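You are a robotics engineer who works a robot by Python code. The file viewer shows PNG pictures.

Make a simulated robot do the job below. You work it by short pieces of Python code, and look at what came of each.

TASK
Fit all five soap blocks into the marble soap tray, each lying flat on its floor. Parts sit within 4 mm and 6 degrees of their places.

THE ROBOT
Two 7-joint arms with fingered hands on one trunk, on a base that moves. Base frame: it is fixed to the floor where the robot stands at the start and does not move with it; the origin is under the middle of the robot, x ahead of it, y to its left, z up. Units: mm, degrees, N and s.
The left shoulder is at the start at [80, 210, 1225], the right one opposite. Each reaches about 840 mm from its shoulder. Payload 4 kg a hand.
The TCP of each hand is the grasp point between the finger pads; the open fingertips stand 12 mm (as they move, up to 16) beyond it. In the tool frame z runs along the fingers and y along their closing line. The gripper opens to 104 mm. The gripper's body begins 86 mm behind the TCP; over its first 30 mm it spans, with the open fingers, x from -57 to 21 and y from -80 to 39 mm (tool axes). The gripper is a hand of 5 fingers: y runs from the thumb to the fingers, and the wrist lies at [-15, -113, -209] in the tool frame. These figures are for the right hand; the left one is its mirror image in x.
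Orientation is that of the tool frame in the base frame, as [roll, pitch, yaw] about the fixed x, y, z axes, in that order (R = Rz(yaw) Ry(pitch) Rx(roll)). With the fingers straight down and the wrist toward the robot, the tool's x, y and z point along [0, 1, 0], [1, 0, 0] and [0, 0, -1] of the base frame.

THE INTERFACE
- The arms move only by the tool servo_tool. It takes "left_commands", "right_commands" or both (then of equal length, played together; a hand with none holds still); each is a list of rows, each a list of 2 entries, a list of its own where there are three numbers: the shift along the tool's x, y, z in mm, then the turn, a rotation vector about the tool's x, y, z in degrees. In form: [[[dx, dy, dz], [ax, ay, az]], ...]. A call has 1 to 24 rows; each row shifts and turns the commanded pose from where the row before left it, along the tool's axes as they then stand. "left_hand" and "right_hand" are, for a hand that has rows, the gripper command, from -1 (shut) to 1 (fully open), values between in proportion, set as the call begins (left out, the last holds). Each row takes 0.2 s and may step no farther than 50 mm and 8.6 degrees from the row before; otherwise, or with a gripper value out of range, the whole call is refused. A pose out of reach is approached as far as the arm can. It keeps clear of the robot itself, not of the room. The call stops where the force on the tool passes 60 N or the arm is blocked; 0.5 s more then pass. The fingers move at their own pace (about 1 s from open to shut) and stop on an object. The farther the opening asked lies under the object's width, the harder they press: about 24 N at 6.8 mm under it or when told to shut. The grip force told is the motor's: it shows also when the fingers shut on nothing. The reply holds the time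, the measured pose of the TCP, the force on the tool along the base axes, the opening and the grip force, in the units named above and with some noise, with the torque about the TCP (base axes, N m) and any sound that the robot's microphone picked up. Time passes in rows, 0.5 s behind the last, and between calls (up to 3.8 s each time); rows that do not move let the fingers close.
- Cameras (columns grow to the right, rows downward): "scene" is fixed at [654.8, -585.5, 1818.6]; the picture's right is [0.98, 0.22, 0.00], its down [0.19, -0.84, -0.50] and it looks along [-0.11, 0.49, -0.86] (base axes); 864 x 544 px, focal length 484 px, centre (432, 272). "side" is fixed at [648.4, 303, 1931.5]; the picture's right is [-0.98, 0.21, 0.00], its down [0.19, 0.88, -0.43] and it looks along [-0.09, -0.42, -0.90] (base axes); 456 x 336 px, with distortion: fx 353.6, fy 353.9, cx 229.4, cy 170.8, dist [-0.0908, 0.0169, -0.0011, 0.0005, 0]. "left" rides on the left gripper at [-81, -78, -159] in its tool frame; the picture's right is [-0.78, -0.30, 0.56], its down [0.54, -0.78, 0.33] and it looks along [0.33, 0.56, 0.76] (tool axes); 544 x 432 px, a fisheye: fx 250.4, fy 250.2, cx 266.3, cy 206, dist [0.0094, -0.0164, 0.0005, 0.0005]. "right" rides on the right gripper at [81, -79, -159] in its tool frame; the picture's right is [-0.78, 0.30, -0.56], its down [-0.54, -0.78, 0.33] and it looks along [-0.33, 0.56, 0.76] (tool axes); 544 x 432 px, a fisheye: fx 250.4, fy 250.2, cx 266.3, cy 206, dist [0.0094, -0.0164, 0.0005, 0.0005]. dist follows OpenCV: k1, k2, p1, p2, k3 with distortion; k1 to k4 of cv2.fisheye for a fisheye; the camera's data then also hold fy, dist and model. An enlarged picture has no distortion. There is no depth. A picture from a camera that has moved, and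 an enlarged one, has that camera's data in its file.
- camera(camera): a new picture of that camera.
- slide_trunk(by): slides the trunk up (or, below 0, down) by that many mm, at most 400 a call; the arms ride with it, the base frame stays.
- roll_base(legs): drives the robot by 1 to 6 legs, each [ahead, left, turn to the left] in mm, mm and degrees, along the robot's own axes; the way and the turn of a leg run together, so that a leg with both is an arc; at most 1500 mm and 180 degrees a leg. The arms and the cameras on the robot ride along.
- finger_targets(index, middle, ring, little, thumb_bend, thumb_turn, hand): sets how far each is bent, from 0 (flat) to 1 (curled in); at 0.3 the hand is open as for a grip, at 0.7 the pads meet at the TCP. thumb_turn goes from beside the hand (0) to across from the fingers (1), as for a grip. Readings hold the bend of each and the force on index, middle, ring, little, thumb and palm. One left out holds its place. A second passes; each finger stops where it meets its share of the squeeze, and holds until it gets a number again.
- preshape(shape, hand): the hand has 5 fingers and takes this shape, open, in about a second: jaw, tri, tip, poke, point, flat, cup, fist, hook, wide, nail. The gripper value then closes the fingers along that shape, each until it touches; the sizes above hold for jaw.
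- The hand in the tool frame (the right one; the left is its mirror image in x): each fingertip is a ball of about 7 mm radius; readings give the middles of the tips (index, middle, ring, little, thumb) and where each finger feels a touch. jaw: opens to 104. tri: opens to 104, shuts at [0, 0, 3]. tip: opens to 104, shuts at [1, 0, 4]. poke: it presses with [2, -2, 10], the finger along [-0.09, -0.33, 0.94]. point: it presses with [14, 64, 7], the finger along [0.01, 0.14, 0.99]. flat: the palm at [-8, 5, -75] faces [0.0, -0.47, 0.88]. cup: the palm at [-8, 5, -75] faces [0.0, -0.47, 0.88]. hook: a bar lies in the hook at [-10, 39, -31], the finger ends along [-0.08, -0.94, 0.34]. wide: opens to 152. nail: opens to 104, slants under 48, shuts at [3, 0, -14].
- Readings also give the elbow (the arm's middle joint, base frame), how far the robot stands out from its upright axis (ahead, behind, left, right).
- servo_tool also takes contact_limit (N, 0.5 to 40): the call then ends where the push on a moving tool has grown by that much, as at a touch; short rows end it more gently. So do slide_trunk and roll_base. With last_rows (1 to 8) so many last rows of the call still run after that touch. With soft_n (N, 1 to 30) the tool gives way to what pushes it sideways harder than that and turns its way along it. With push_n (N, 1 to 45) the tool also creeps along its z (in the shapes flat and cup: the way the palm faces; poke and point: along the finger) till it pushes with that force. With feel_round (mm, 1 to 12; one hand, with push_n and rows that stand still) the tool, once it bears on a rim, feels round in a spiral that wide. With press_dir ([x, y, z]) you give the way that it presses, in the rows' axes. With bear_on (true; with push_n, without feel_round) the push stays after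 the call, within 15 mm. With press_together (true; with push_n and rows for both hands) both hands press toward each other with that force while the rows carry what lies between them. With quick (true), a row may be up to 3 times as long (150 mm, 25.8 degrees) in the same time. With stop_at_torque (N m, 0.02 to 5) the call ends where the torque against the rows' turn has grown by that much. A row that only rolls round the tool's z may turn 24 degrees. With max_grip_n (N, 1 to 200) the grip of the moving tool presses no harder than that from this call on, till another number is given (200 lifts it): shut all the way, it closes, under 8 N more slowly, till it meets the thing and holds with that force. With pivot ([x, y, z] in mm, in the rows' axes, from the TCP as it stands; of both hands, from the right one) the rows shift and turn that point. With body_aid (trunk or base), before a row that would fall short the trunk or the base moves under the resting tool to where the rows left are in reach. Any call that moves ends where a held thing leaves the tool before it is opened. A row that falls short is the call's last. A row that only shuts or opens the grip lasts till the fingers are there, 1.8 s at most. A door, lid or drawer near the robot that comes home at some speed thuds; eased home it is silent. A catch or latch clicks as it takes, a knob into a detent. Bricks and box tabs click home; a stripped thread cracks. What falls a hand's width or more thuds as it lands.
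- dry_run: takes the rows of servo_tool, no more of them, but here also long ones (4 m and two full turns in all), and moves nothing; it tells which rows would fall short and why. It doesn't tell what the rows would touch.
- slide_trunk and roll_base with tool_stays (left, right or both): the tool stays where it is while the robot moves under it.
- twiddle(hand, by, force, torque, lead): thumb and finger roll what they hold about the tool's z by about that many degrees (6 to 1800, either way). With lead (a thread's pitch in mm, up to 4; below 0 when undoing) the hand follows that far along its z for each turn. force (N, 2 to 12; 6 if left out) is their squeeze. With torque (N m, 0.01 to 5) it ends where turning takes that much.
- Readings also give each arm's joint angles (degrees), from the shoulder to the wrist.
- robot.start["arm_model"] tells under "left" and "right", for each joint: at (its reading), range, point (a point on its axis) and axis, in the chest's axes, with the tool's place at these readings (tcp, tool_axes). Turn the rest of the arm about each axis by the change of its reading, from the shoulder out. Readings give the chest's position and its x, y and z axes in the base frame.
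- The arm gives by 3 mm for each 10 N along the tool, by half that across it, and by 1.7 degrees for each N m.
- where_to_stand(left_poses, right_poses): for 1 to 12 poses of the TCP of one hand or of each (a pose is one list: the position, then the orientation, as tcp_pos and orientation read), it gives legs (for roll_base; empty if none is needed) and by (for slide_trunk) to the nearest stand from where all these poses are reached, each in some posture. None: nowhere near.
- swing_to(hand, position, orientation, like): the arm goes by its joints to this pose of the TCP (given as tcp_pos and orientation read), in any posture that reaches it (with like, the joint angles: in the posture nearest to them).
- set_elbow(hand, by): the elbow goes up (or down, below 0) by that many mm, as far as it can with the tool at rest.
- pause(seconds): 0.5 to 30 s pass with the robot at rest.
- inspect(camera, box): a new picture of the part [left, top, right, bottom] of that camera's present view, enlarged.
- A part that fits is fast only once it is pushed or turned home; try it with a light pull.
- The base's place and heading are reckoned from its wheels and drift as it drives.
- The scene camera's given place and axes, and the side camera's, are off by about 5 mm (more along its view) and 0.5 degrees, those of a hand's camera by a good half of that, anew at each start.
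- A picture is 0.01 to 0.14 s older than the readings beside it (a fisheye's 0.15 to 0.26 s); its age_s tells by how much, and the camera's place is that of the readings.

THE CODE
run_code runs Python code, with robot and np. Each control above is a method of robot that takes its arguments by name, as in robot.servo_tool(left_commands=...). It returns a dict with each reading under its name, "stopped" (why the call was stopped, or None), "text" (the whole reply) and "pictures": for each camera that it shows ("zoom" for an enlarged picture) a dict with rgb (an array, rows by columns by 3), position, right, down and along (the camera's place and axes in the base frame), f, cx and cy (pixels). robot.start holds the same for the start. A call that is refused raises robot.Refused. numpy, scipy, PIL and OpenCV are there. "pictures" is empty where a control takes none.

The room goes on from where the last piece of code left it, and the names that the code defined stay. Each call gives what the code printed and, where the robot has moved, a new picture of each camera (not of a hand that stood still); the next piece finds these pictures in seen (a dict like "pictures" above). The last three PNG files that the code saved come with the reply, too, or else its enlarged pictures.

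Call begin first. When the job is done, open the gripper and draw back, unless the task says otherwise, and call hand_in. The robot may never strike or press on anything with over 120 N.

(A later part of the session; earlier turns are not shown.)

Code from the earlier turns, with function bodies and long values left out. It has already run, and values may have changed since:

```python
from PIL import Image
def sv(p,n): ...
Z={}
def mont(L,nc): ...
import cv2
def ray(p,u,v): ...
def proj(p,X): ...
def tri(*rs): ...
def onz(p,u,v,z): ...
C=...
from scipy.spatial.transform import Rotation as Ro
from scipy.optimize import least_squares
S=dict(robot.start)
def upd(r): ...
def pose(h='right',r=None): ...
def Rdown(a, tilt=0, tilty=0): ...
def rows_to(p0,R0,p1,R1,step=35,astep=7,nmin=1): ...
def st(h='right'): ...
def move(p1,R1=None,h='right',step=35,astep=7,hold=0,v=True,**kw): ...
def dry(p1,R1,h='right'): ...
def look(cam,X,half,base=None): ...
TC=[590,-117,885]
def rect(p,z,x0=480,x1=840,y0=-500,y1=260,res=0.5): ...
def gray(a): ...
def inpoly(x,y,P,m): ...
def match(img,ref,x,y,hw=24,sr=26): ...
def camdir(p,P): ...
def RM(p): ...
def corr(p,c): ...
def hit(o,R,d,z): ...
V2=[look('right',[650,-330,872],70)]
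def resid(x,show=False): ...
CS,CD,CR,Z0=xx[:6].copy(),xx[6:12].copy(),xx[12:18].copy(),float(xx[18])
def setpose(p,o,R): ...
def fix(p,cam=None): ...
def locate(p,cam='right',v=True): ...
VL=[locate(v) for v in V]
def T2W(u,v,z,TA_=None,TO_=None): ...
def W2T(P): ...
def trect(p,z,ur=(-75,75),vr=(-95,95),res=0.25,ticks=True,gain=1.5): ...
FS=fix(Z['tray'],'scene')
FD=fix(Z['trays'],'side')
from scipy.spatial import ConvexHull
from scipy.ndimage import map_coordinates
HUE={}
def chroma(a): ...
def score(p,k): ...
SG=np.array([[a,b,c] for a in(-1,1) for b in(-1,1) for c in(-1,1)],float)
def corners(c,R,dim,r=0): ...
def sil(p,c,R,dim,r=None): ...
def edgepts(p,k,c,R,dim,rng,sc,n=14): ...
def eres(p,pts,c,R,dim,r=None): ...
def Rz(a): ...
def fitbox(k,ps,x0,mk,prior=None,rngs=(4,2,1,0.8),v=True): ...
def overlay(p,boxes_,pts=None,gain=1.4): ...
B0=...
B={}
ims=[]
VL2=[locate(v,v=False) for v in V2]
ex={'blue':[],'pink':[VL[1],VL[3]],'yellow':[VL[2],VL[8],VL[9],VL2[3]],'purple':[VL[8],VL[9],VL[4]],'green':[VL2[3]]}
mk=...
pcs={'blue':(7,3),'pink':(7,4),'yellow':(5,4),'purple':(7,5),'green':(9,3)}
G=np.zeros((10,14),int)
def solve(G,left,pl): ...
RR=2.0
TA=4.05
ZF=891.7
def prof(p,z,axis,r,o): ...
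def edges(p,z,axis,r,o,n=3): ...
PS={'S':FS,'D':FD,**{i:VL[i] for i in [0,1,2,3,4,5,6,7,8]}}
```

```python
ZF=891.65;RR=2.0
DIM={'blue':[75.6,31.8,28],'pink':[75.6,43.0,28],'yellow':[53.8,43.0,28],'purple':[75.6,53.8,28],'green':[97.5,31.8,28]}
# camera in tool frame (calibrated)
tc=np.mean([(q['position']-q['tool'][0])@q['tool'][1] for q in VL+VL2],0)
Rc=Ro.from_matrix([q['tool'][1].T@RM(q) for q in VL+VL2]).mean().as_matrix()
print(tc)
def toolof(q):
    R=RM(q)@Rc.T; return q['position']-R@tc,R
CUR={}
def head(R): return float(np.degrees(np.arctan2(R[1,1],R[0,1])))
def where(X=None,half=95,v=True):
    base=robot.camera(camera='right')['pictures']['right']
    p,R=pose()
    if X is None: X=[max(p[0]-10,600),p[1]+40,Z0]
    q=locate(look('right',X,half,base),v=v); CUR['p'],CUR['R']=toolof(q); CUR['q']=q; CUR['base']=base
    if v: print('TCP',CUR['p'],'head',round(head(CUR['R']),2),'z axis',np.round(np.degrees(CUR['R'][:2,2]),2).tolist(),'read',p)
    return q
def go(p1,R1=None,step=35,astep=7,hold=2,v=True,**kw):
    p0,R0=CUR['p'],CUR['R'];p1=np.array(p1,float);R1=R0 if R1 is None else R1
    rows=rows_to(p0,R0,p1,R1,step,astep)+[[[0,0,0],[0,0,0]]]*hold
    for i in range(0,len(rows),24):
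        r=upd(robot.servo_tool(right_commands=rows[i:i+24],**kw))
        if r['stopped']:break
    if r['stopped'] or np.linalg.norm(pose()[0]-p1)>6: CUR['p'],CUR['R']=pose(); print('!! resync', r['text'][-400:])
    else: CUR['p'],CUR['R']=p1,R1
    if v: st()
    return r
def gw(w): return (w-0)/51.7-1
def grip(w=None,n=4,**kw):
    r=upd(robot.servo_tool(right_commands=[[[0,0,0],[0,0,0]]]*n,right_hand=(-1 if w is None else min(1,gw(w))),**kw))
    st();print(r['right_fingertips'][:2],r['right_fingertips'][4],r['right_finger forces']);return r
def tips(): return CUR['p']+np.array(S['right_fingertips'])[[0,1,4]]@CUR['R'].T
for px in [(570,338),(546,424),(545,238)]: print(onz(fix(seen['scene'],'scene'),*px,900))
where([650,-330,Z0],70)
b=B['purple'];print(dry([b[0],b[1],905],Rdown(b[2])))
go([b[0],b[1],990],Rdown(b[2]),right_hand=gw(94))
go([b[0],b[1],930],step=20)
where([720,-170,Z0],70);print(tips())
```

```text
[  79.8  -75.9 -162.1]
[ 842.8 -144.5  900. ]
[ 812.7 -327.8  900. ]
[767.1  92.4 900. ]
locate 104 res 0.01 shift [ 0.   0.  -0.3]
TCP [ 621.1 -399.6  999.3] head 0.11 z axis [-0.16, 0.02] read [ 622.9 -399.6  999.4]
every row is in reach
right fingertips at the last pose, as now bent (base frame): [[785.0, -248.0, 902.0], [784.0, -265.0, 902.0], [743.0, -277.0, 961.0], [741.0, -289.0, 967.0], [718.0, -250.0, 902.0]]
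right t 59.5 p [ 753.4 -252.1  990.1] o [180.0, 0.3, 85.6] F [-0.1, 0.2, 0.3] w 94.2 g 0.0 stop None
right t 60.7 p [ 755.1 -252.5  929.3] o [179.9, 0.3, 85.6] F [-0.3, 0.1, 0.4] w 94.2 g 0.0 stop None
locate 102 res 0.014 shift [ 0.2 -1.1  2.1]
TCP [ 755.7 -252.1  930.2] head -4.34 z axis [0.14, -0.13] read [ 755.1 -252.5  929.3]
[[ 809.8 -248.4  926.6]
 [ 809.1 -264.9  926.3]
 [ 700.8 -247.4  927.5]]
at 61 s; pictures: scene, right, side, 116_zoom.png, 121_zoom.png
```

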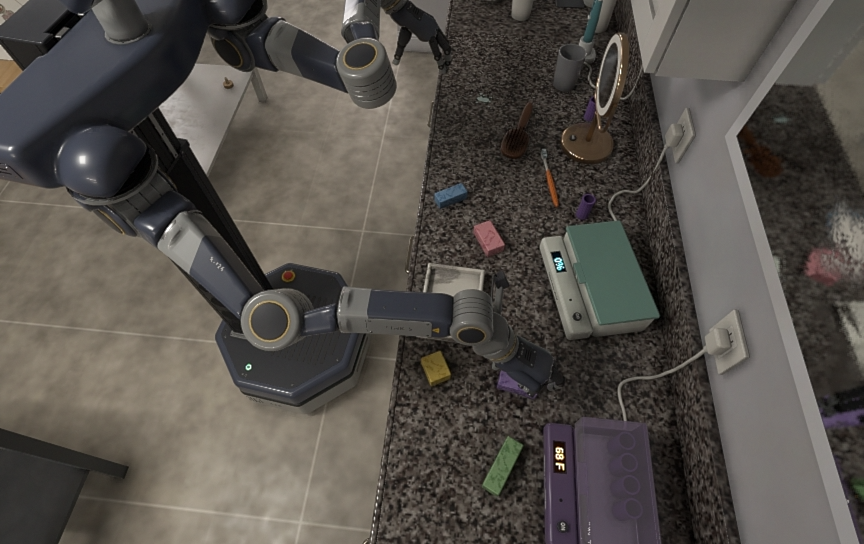

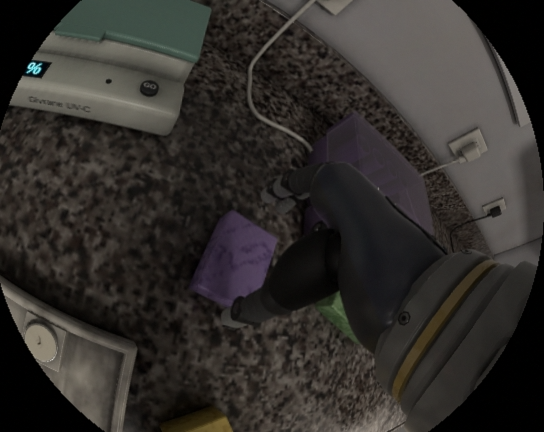

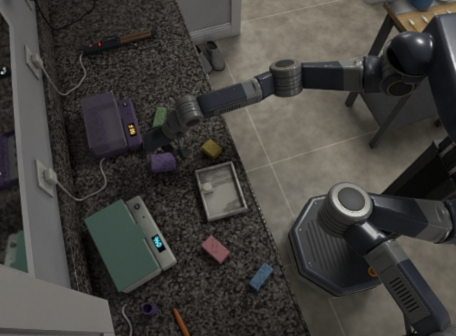

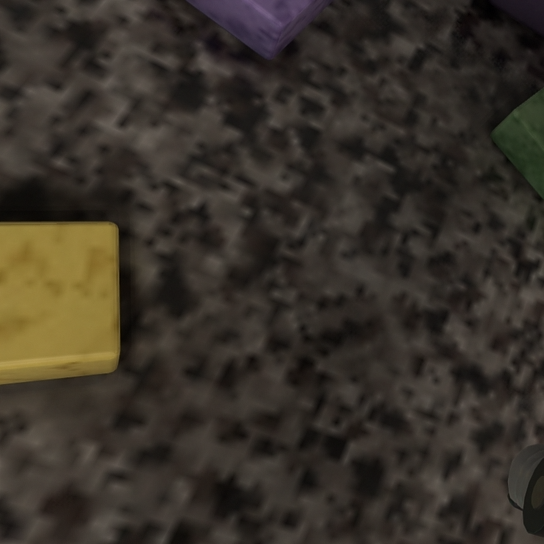

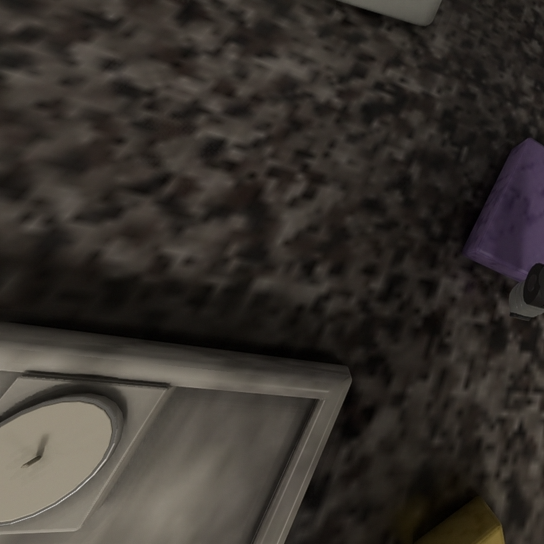

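```python
def near(X,half):
    z=look('right',X,half,CUR['base']); z=setpose(z,CUR['q']['position'],RM(CUR['q'])); return z
def drawtips(p,im):
    for t in tips():
        c=proj(p,t)[0]; d=t-p['position']; e=np.cross(d,[0,0,1.]);e/=np.linalg.norm(e);f=np.cross(d,e);f/=np.linalg.norm(f)
        a=np.linspace(0,2*np.pi,40)[:,None]; cv2.polylines(im,[np.round(proj(p,t+7*(np.cos(a)*e+np.sin(a)*f))).astype(np.int32)],True,(0,255,255),1)
    return im
go([b[0],b[1],906],Rdown(b[2]),step=6,contact_limit=6)
where([720,-170,Z0],70);print(tips())
z=near([b[0],b[1],897],65)
Image.fromarray(drawtips(z,overlay(z,[mk(b)],gain=2))).save('a.png')
z=fix(look('side',[b[0],b[1],897],60));Image.fromarray(drawtips(z,overlay(z,[mk(b)],gain=2))).save('b.png')
```

```text
right t 63.1 p [ 752.  -250.7  905.6] o [179.9, 0.2, 85.6] F [-0.7, -0.3, 0.4] w 94.2 g 0.0 stop None
locate 100 res 0.017 shift [ 0.3 -0.7 -0.5]
TCP [ 752.2 -251.2  906.6] head -4.36 z axis [0.15, -0.14] read [ 752.  -250.7  905.6]
[[ 806.4 -247.5  903. ]
 [ 805.6 -264.   902.8]
 [ 697.3 -246.4  903.9]]
at 63 s; pictures: scene, right, side, a.png, b.png
```

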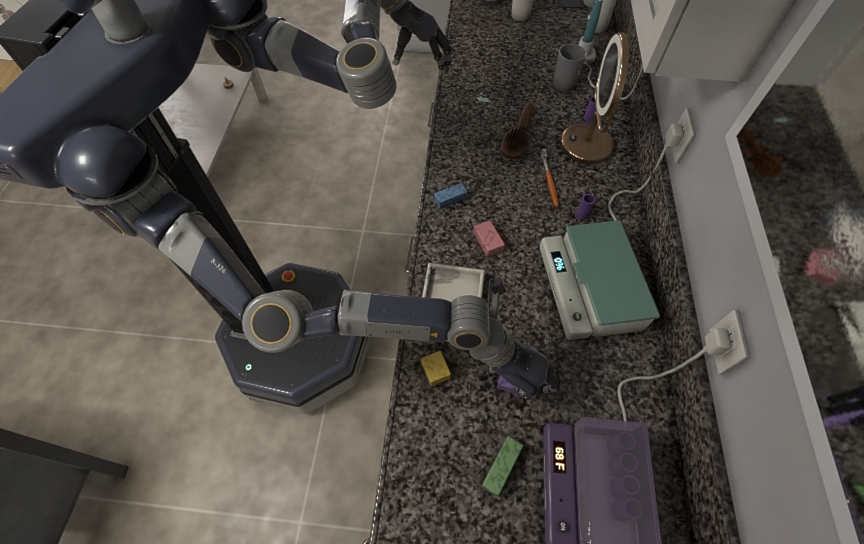

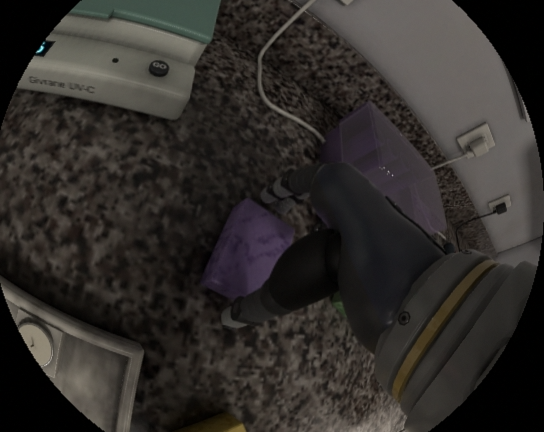

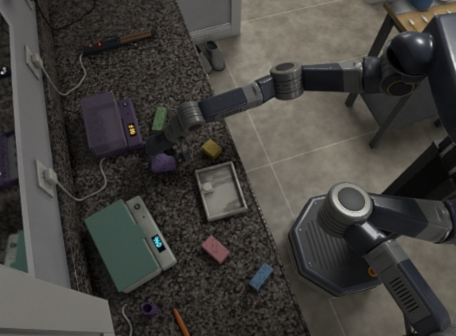

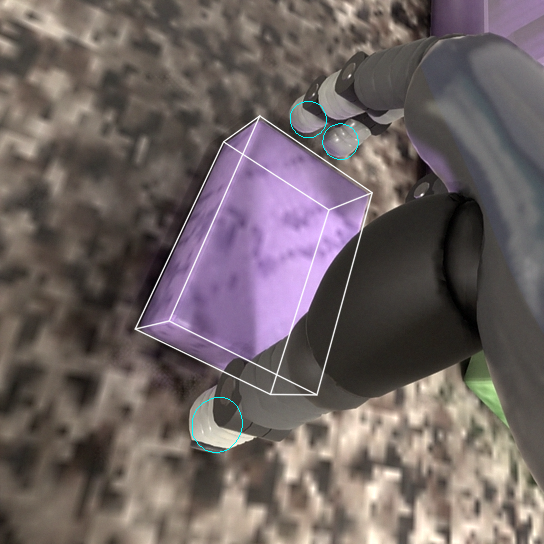

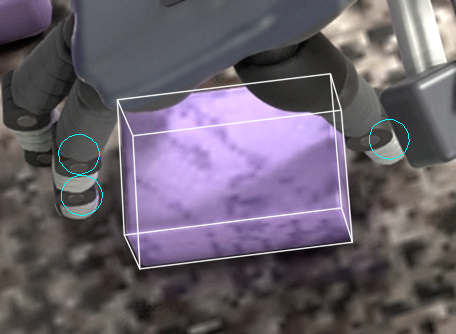

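```python
grip(None,n=6,max_grip_n=10)
go(CUR['p']+[0,0,45],step=8)
print(S['right_fingertips'],S['right_finger forces'])
where([700,-170,Z0],70)
def held(k,c0,R0,cams=('side','scene'),show=True,rngs=(5,2.5,1,0.8)):
    ps=[near(c0,max(DIM[k])*0.5+22)]+[fix(look(c,c0,60)) for c in cams]
    mk6=lambda x:(c0+x[:3],Ro.from_rotvec(x[3:],degrees=True).as_matrix()@R0,DIM[k])
    x,pts=fitbox(k,ps,np.zeros(6),mk6,prior=[5,5,5,5,5,5],rngs=rngs)
    c,R,_=mk6(x)
    CUR['bc']=(c-CUR['p'])@CUR['R'];CUR['bR']=CUR['R'].T@R;CUR['k']=k;CUR['ps']=ps
    print('block c',c,'tray uv',np.round(W2T(c),2).tolist(),'bottom z',round(c[2]-14,2),'rpy',np.round(Ro.from_matrix(Rz(-TA)@R).as_euler('xyz',degrees=True),2).tolist(),'in tool',CUR['bc'])
    if show:
        ims=[drawtips(p,overlay(p,[(c,R,DIM[k])],q,gain=1.8)) for p,q in zip(ps,pts)]
        Image.fromarray(np.hstack([cv2.resize(i,(int(i.shape[1]*544/i.shape[0]),544)) for i in ims])).save('a.png')
    return c,R
c,R=held('purple',np.array([b[0],b[1],Z0+14+45]),Rz(b[2]))
```

```text
right t 65.2 p [ 751.8 -250.7  905.5] o [179.9, 0.3, 85.6] F [0.3, -0.3, 0.1] w 70.5 g 9.8 stop None
[[8.6, 38.7, 3.9], [-9.0, 41.0, 4.1]] [-0.3, -45.7, 2.5] [5.7, 4.6, 0.1, 0.1, 10.0, 0.0]
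right t 66.9 p [ 750.8 -251.2  950.9] o [179.9, 0.1, 86.1] F [-0.6, -0.2, -1.4] w 70.5 g 9.7 stop None
[[8.6, 38.7, 3.9], [-9.0, 41.0, 4.1], [-25.3, -4.4, -66.0], [-36.9, -5.5, -69.8], [-0.3, -45.7, 2.5]] [5.5, 4.6, 0.0, 0.1, 10.2, 0.0]
locate 99 res 0.015 shift [ 0.7 -0.5  0.3]
TCP [ 751.3 -250.8  952.1] head -3.92 z axis [0.1, -0.12] read [ 750.8 -251.2  950.9]
purple [-3.6, -0.05, 0.42, -0.35, 0.1, 1.26] n [71, 78, 42] mad [0.19, 0.09, 0.16]
block c [ 749.7 -250.8  939.1] tray uv [149.9, -144.71] bottom z 925.13 rpy [-0.35, 0.08, -6.87] in tool [-0.  -1.6 13. ]
at 67 s; pictures: scene, right, side
```

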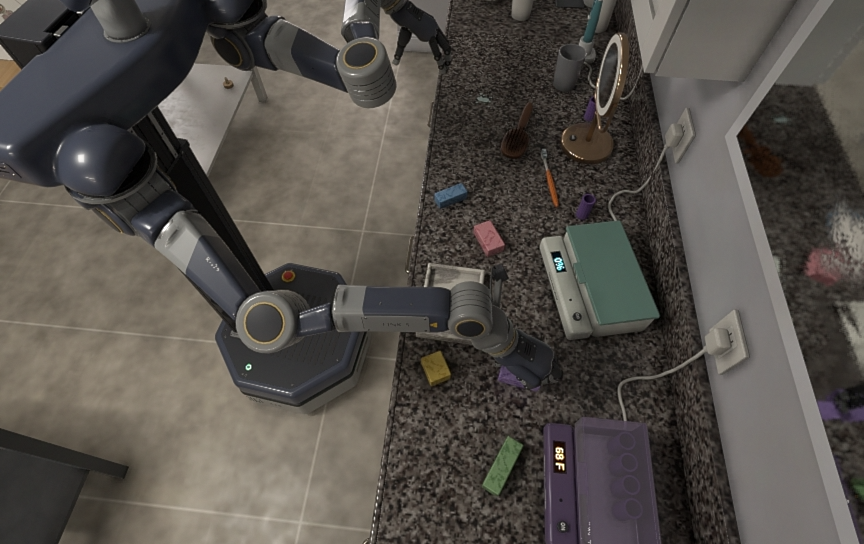

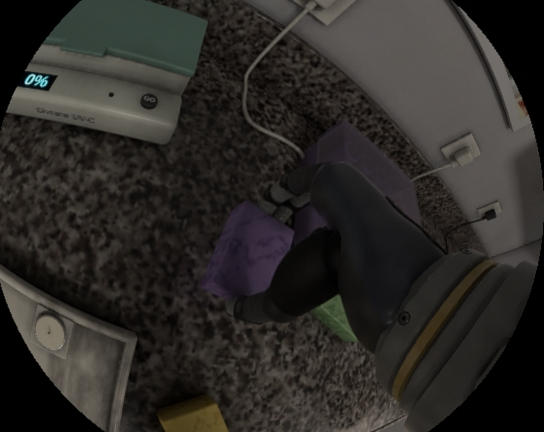

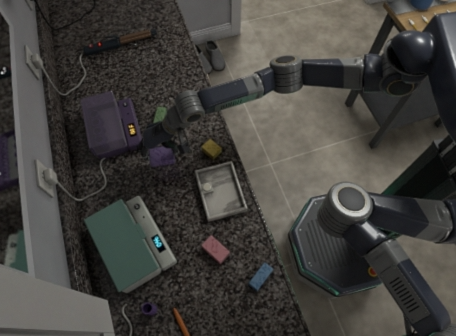

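View /workdir/runs/start0/a.png

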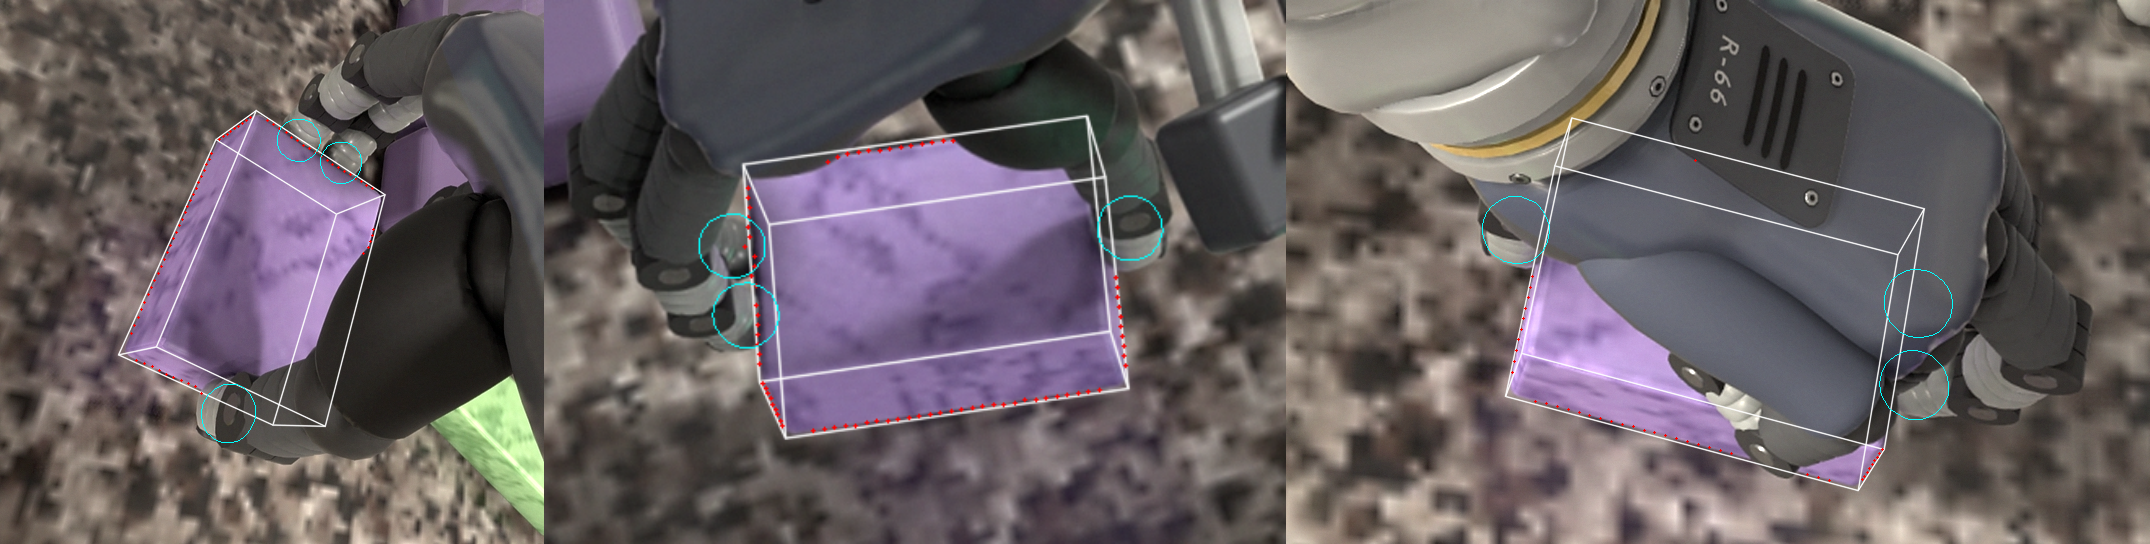

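```python
def held(k,c0=None,R0=None,cams=('side','scene'),show=True,rngs=(3,1.5,0.8)):
    if c0 is None: c0=CUR['p']+CUR['R']@CUR['bc'];R0=CUR['R']@CUR['bR']
    ps=[near(c0,max(DIM[k])*0.5+22)]+[fix(look(c,c0,60)) for c in cams]
    mk6=lambda x:(c0+x[:3],Ro.from_rotvec(x[3:],degrees=True).as_matrix()@R0,DIM[k])
    x,pts=fitbox(k,ps,np.zeros(6),mk6,prior=[3,3,3,3,3,3],rngs=rngs)
    c,R,_=mk6(x)
    CUR['bc']=(c-CUR['p'])@CUR['R'];CUR['bR']=CUR['R'].T@R;CUR['k']=k;CUR['ps']=ps
    Rt=Rz(-TA)@R; 
    if abs(Rt[0,0])<0.7: Rt=Rt@Rz(-90)
    print('BLOCK uv',np.round(W2T(c),2).tolist(),'bottom z',round(c[2]-14,2),'rpy',np.round(Ro.from_matrix(Rt).as_euler('xyz',degrees=True),2).tolist(),'in tool',CUR['bc'])
    if show:
        ims=[drawtips(p,overlay(p,[(c,R,DIM[k])],q,gain=1.8)) for p,q in zip(ps,pts)]
        Image.fromarray(np.hstack([cv2.resize(i,(int(i.shape[1]*480/i.shape[0]),480)) for i in ims])).save('a.png')
    return c,R
def put(u,v,zb,yaw,**kw):
    Rb=Rz(TA+yaw);R=Rb@CUR['bR'].T;p=T2W(u,v,zb+14)-R@CUR['bc']
    return go(p,R,**kw)
TG={'purple':(-17.0,51.9,0)}
u,v,yw=TG['purple']
go(CUR['p']+[0,0,20])
put(u,v,945,yw,step=22)
put(u,v,913,yw,step=8,hold=3)
where([620,-10,Z0],80)
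c,R=held('purple')
```

```text
right t 67.7 p [ 751.7 -251.7  972.4] o [179.9, 0.2, 86.1] F [-0.4, -0.3, -0.4] w 70.4 g 9.8 stop None
right t 70.7 p [570.7 -65.4 970.8] o [179.6, -0.3, 92.9] F [-0.2, -1.2, -1.1] w 70.5 g 10.4 stop None
right t 72.3 p [570.7 -64.4 939.5] o [179.7, -0.3, 92.9] F [0.3, 0.8, -1.0] w 70.4 g 10.4 stop None
locate 76 res 0.019 shift [-0.2  0.4 -0.4]
TCP [571.2 -64.5 940.2] head 2.89 z axis [0.24, 0.27] read [570.7 -64.4 939.5]
purple [0.43, 0.38, 0.01, -0.72, 0.44, 0.09] n [74, 52, 70] mad [0.19, 0.08, 0.1]
BLOCK uv [-16.09, 54.16] bottom z 913.24 rpy [-0.68, 0.42, 0.03] in tool [ 0.3 -1.1 13. ]
at 72 s; pictures: scene, right, side, a.png
```

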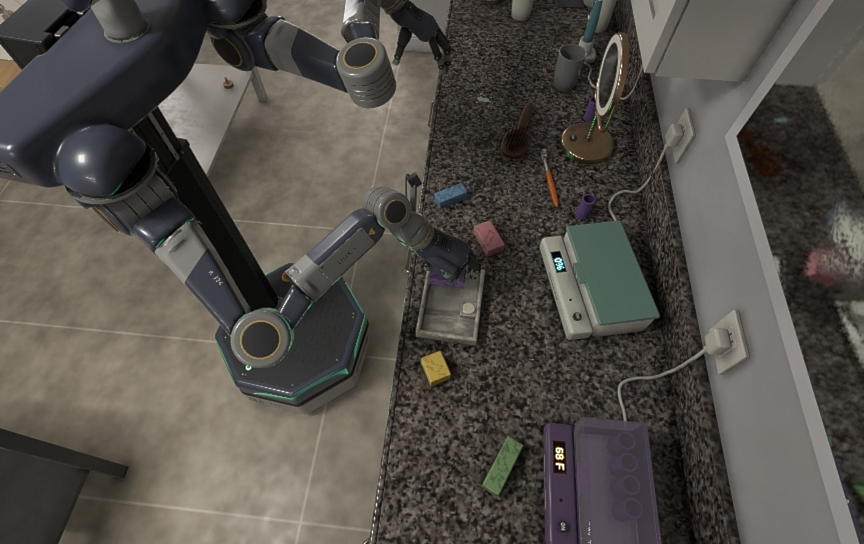

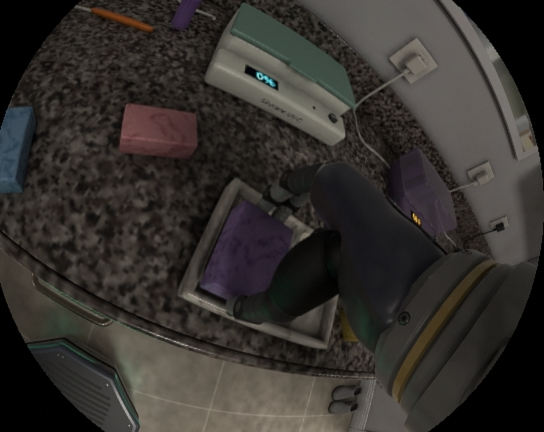

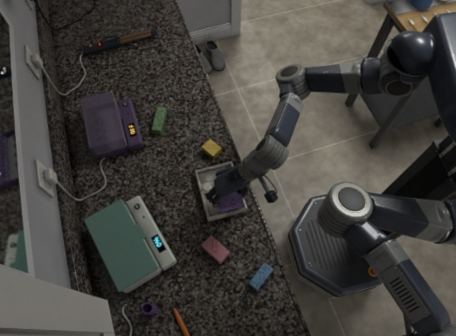

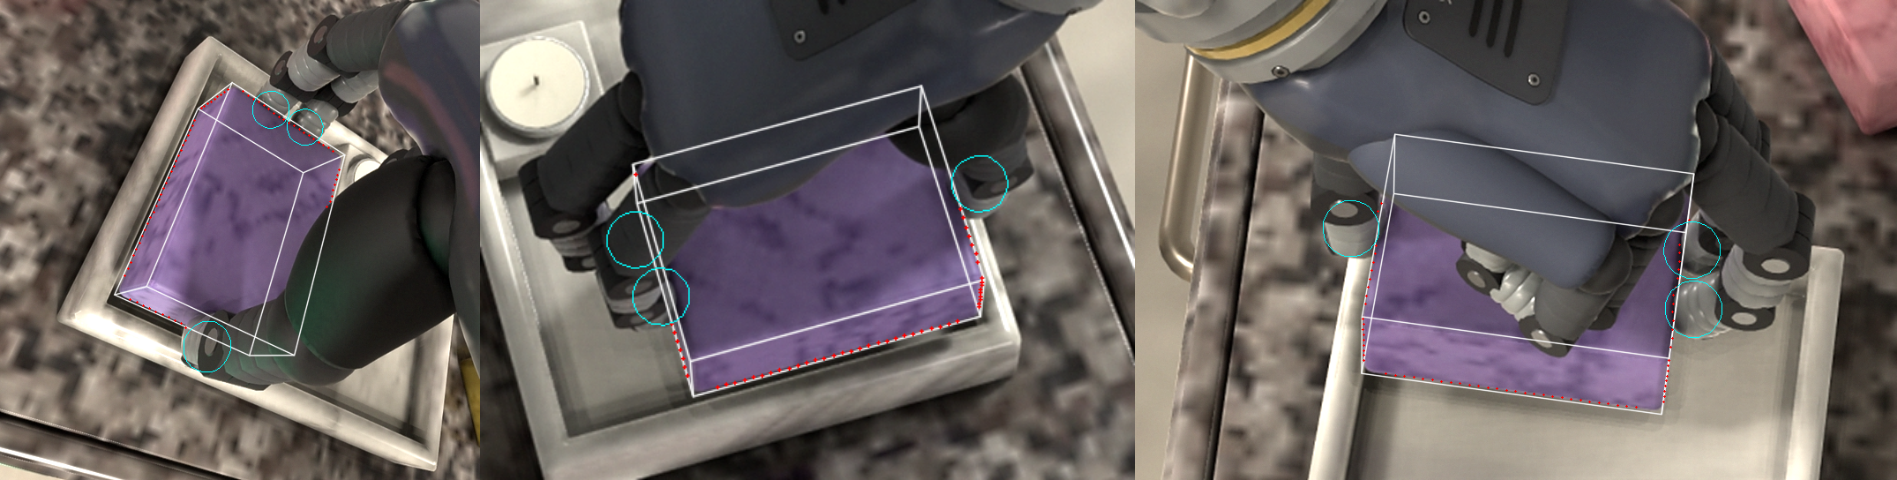

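```python
LX=[620,-10,Z0]
def meas(k,X=None,half=80,**kw):
    where(X or LX,half,v=False);return held(k,**kw)
put(-16.4,51.3,909,0,step=2,hold=3)
c,R=meas('purple')
put(-16.4,51.3,908,0,step=2,hold=3)
c,R=meas('purple')
```

```text
right t 73.6 p [571.  -67.9 935.2] o [179.4, -0.8, 92.9] F [0.2, 0.1, -1.2] w 70.4 g 10.5 stop None
purple [-0.02, -0.03, 0.06, 0.65, 0.25, -0.02] n [74, 52, 69] mad [0.21, 0.09, 0.1]
BLOCK uv [-15.57, 50.87] bottom z 908.22 rpy [0.57, 0.27, 0.05] in tool [ 0.3 -1.2 12.9]
right t 74.5 p [569.9 -67.4 934.9] o [178.9, -0.4, 93.0] F [-0.2, 0.1, -1.6] w 70.4 g 10.2 stop None
purple [0.1, 0.06, -0.09, -0.42, -0.13, 0.0] n [74, 52, 68] mad [0.22, 0.1, 0.09]
BLOCK uv [-17.38, 51.3] bottom z 908.2 rpy [-0.27, -0.36, 0.05] in tool [ 0.4 -1.1 13. ]
at 75 s; pictures: scene, right, side, a.png
```

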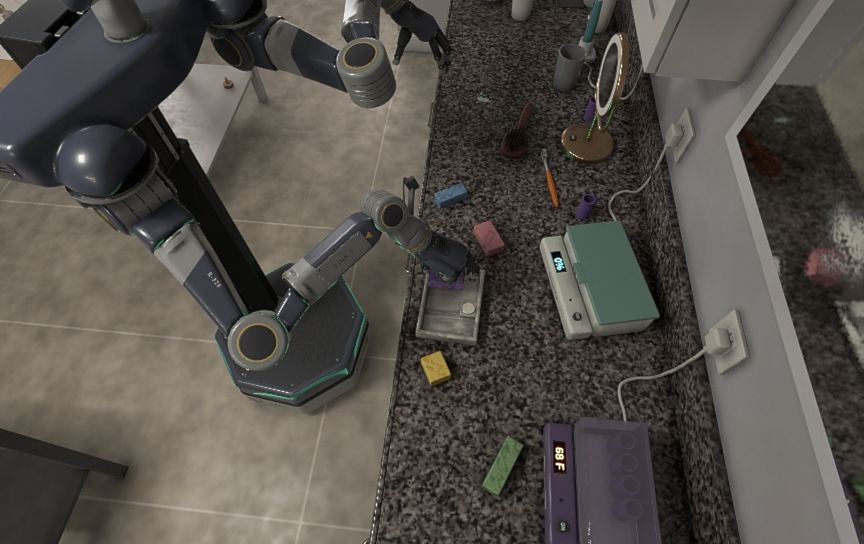

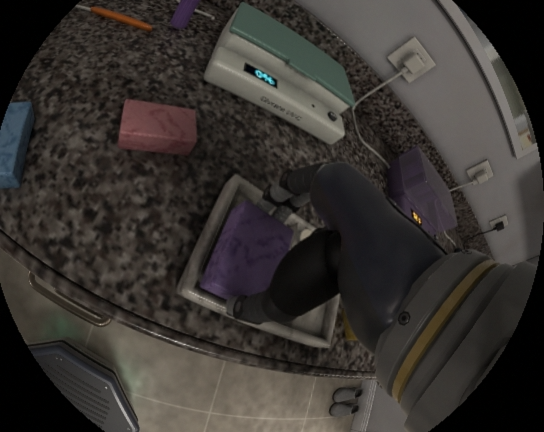

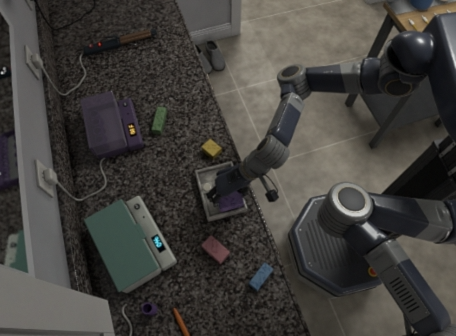

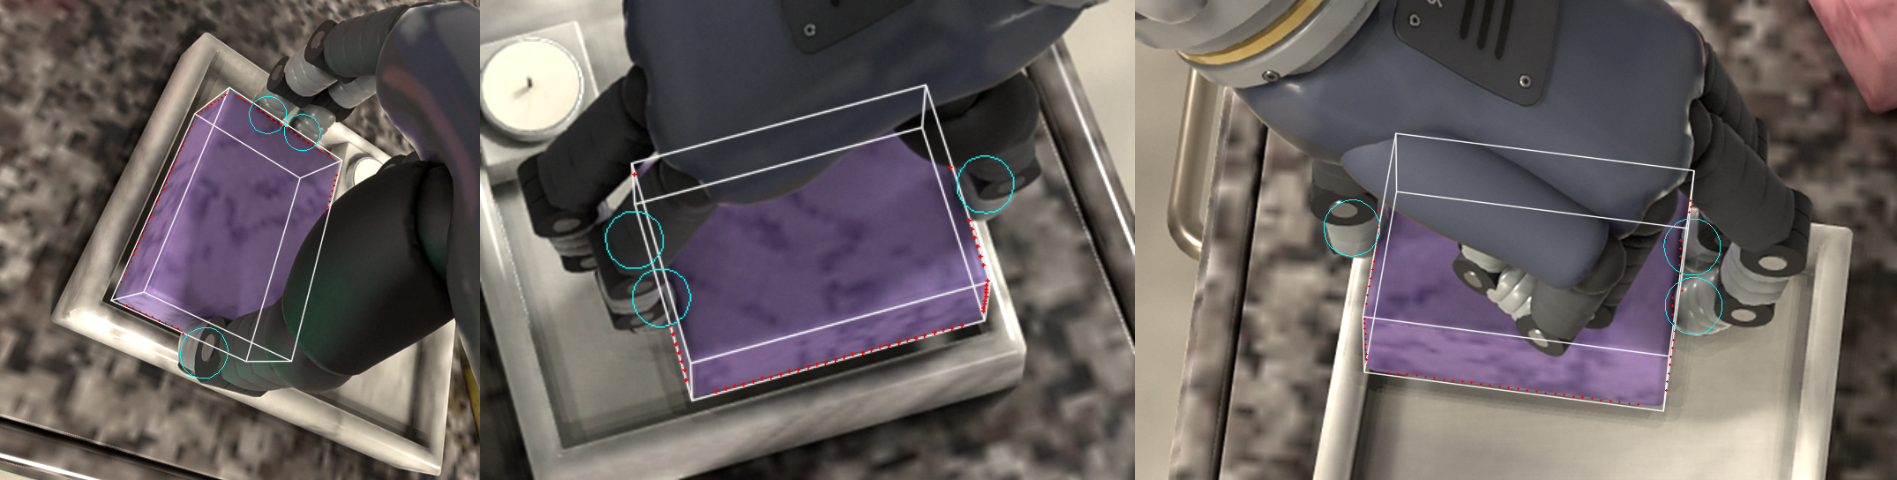

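```python
def nudge(du,dv,dz,dyaw=0,step=2,hold=3,**kw):
    d=Rz(TA)@np.array([du,dv,dz],float)
    return go(CUR['p']+d,Rz(dyaw)@CUR['R'],step=step,hold=hold,**kw)
nudge(0.7,0,-8,contact_limit=4)
c,R=meas('purple')
```

```text
right t 76.4 p [570.5 -68.9 926.5] o [178.9, -0.4, 93.0] F [0.0, 0.6, -0.4] w 73.2 g 9.7 stop None
purple [0.09, 0.77, -0.97, 2.44, -0.23, -1.02] n [31, 22, 69] mad [0.12, 0.11, 0.05]
BLOCK uv [-16.02, 51.38] bottom z 898.33 rpy [2.16, -0.73, -1.03] in tool [ 1.1 -1.  14. ]
at 76 s; pictures: scene, right, side, a.png
```

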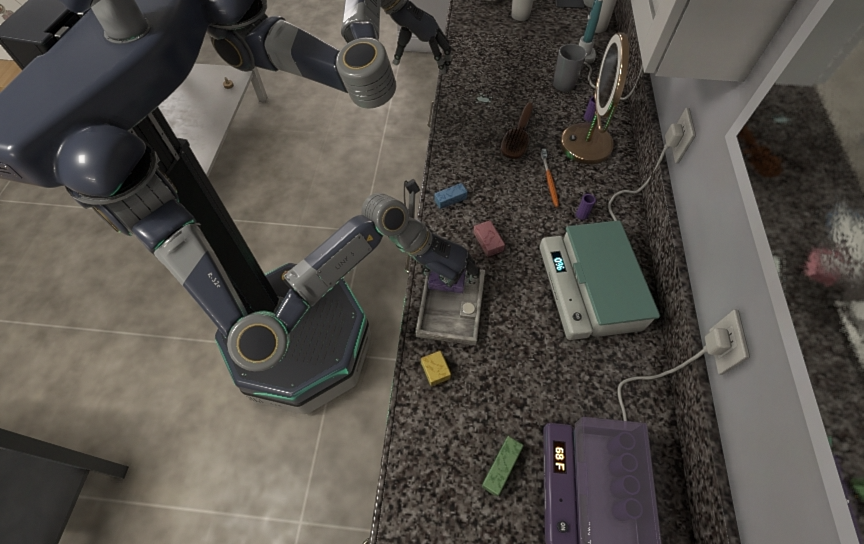

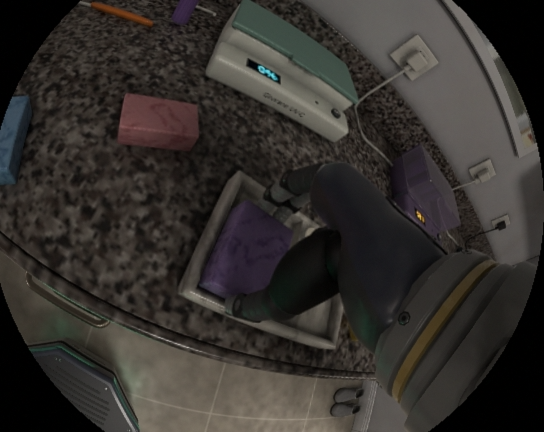

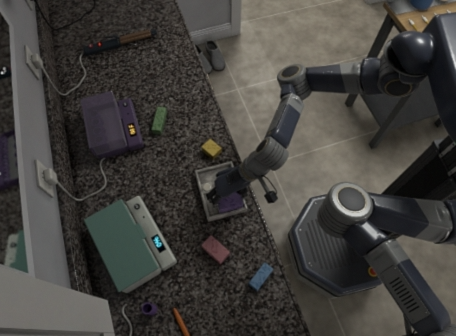

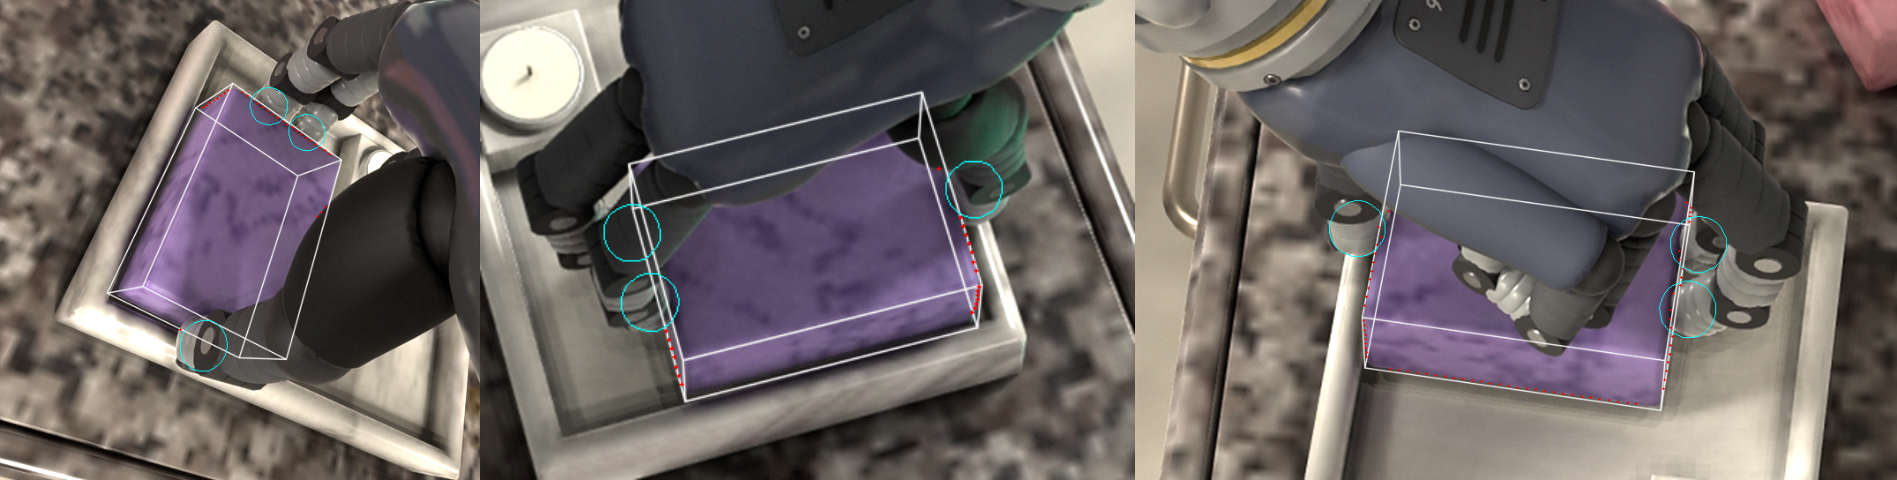

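```python
print(S['text'][S['text'].find('right_tcp'):])
ps=CUR['ps']
def traychk(ps):
    for p in ps:
        print(p['cam'],'near',edges(p,904.5,'u',(-68,-60),(-30,0),1),edges(p,904.5,'u',(-68,-60),(72,82),1),'far',edges(p,904.5,'u',(58,68),(10,30),1),edges(p,904.5,'u',(58,68),(60,80),1),'+v',edges(p,904.5,'v',(84,92),(35,55),1),'-v',edges(p,904.5,'v',(-88,-78),(-20,20),1))
a=fix(look('scene',TC,100));d=fix(look('side',TC,100));traychk([a,d,CUR['q']])
Image.fromarray(np.hstack([cv2.resize(np.clip(255*(p['rgb']/255.)**0.6,0,255).astype(np.uint8),(int(p['rgb'].shape[1]*700/p['rgb'].shape[0]),700)) for p in ps[:2]])).save('a.png')
```

```text
right_tcp_pos: [570.5, -68.9, 926.5]
right_orientation: [178.9, -0.4, 93.0]
right_force: [0.0, 0.6, -0.4]
right_mean force: [0.5, -0.04, -1.11]
right_moment: [0.02, -0.01, 0.0]
right_gripper_width: 73.2
right_grip_force: 9.7
right_shape: tri
right_bend: [0.44, 0.44, 1.0, 1.0, 0.4, 0.99]
right_finger forces: [5.7, 4.7, 0.0, 0.0, 10.4, 0.0]
right_fingertips: [[9.6, 40.6, 3.9], [-9.3, 40.5, 4.0], [-25.3, -4.4, -66.0], [-36.9, -5.5, -69.8], [0.7, -44.7, 4.4]]
right_touch: [[7.8, 35.7, 4.0], [-8.7, 36.6, 3.9], -, -, [1.1, -40.2, 3.8]]
right_joint angles: [26.9, 60.2, -77.9, 89.0, 29.1, -76.5, 54.3]
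right_elbow: [303.5, -343.7, 1071.6]
right joints allow a turn about the tool's z of: [130.0, -140.0]
trunk travel left (down, up): [-601.0, 239.0]
robot x, y, heading: [0.2, 0.3, -0.4]
stands out: [641.0, 270.0, 458.0, 418.0]
chest position: [4.7, -0.4, 1225.4]
chest axes: [[1.0, 0.0, -0.003], [0.0, 1.0, -0.0001], [0.003, 0.0001, 1.0]]
scene near [(-63.5, 127)] [(-67.05, 2)] far [(62.45, -106)] [(62.5, -97)] +v [(87.0, -22)] -v [(-84.1, 27)]
side near [(-62.35, 3)] [(-60.35, -104)] far [(63.0, -62)] [(63.05, -66)] +v [(84.65, 7)] -v [(-81.7, 87)]
right near [] [(-60.75, -161)] far [(63.5, 19)] [(61.55, -74)] +v [(90.75, -20)] -v []
at 76 s; pictures: a.png
```

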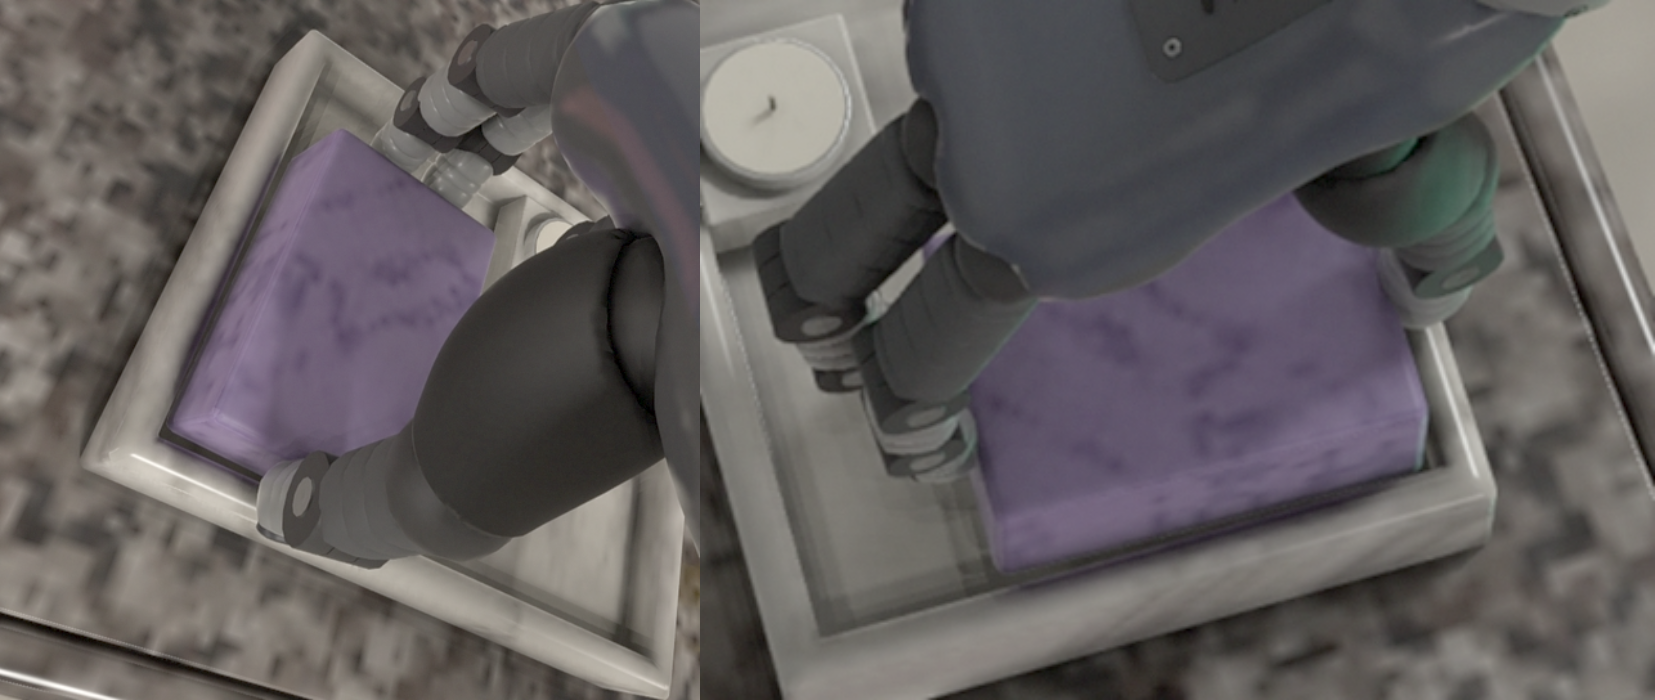

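```python
CUR['bc']=np.array([0.35,-1.1,13.0])
CUR['bR']=CUR['R'].T@Rz(TA)
def est(X=None,half=80):
    where(X or LX,half,v=False);c=CUR['p']+CUR['R']@CUR['bc']
    print('EST uv',np.round(W2T(c),2).tolist(),'bottom',round(c[2]-14,2),'head',round(head(CUR['R'])-TA,2),'F',S.get('right_mean force'));return np.array([*W2T(c),c[2]-14])
e=est()
nudge(-17.3-e[0],52.2-e[1],-4,contact_limit=4);e=est()
nudge(-17.3-e[0],52.2-e[1],891.3-e[2],step=0.7,contact_limit=3);e=est()
print(S['right_finger forces'],S.get('right_touch'))
```

```text
EST uv [-16.19, 50.6] bottom 899.32 head -1.17 F [0.5, -0.04, -1.11]
right t 77.8 p [568.8 -67.9 923.4] o [178.9, -0.4, 93.0] F [-0.6, 0.0, -1.4] w 73.2 g 10.0 stop None
EST uv [-17.94, 51.46] bottom 896.23 head -1.14 F [-0.55, -0.36, -1.21]
right t 80.2 p [571.  -65.5 919.7] o [179.0, -0.5, 92.9] F [-0.4, 0.2, 1.4] w 73.2 g 10.3 stop None
EST uv [-16.47, 53.15] bottom 892.07 head -1.13 F [-0.19, -0.89, 1.03]
[5.7, 4.9, 0.0, 0.0, 10.5, 0.0] [[8.0, 35.1, 4.2], [-9.1, 36.4, 4.5], None, None, [-1.0, -39.7, 4.0]]
at 80 s; pictures: scene, right, side, 182_zoom.png, 185_zoom.png, 188_zoom.png
```

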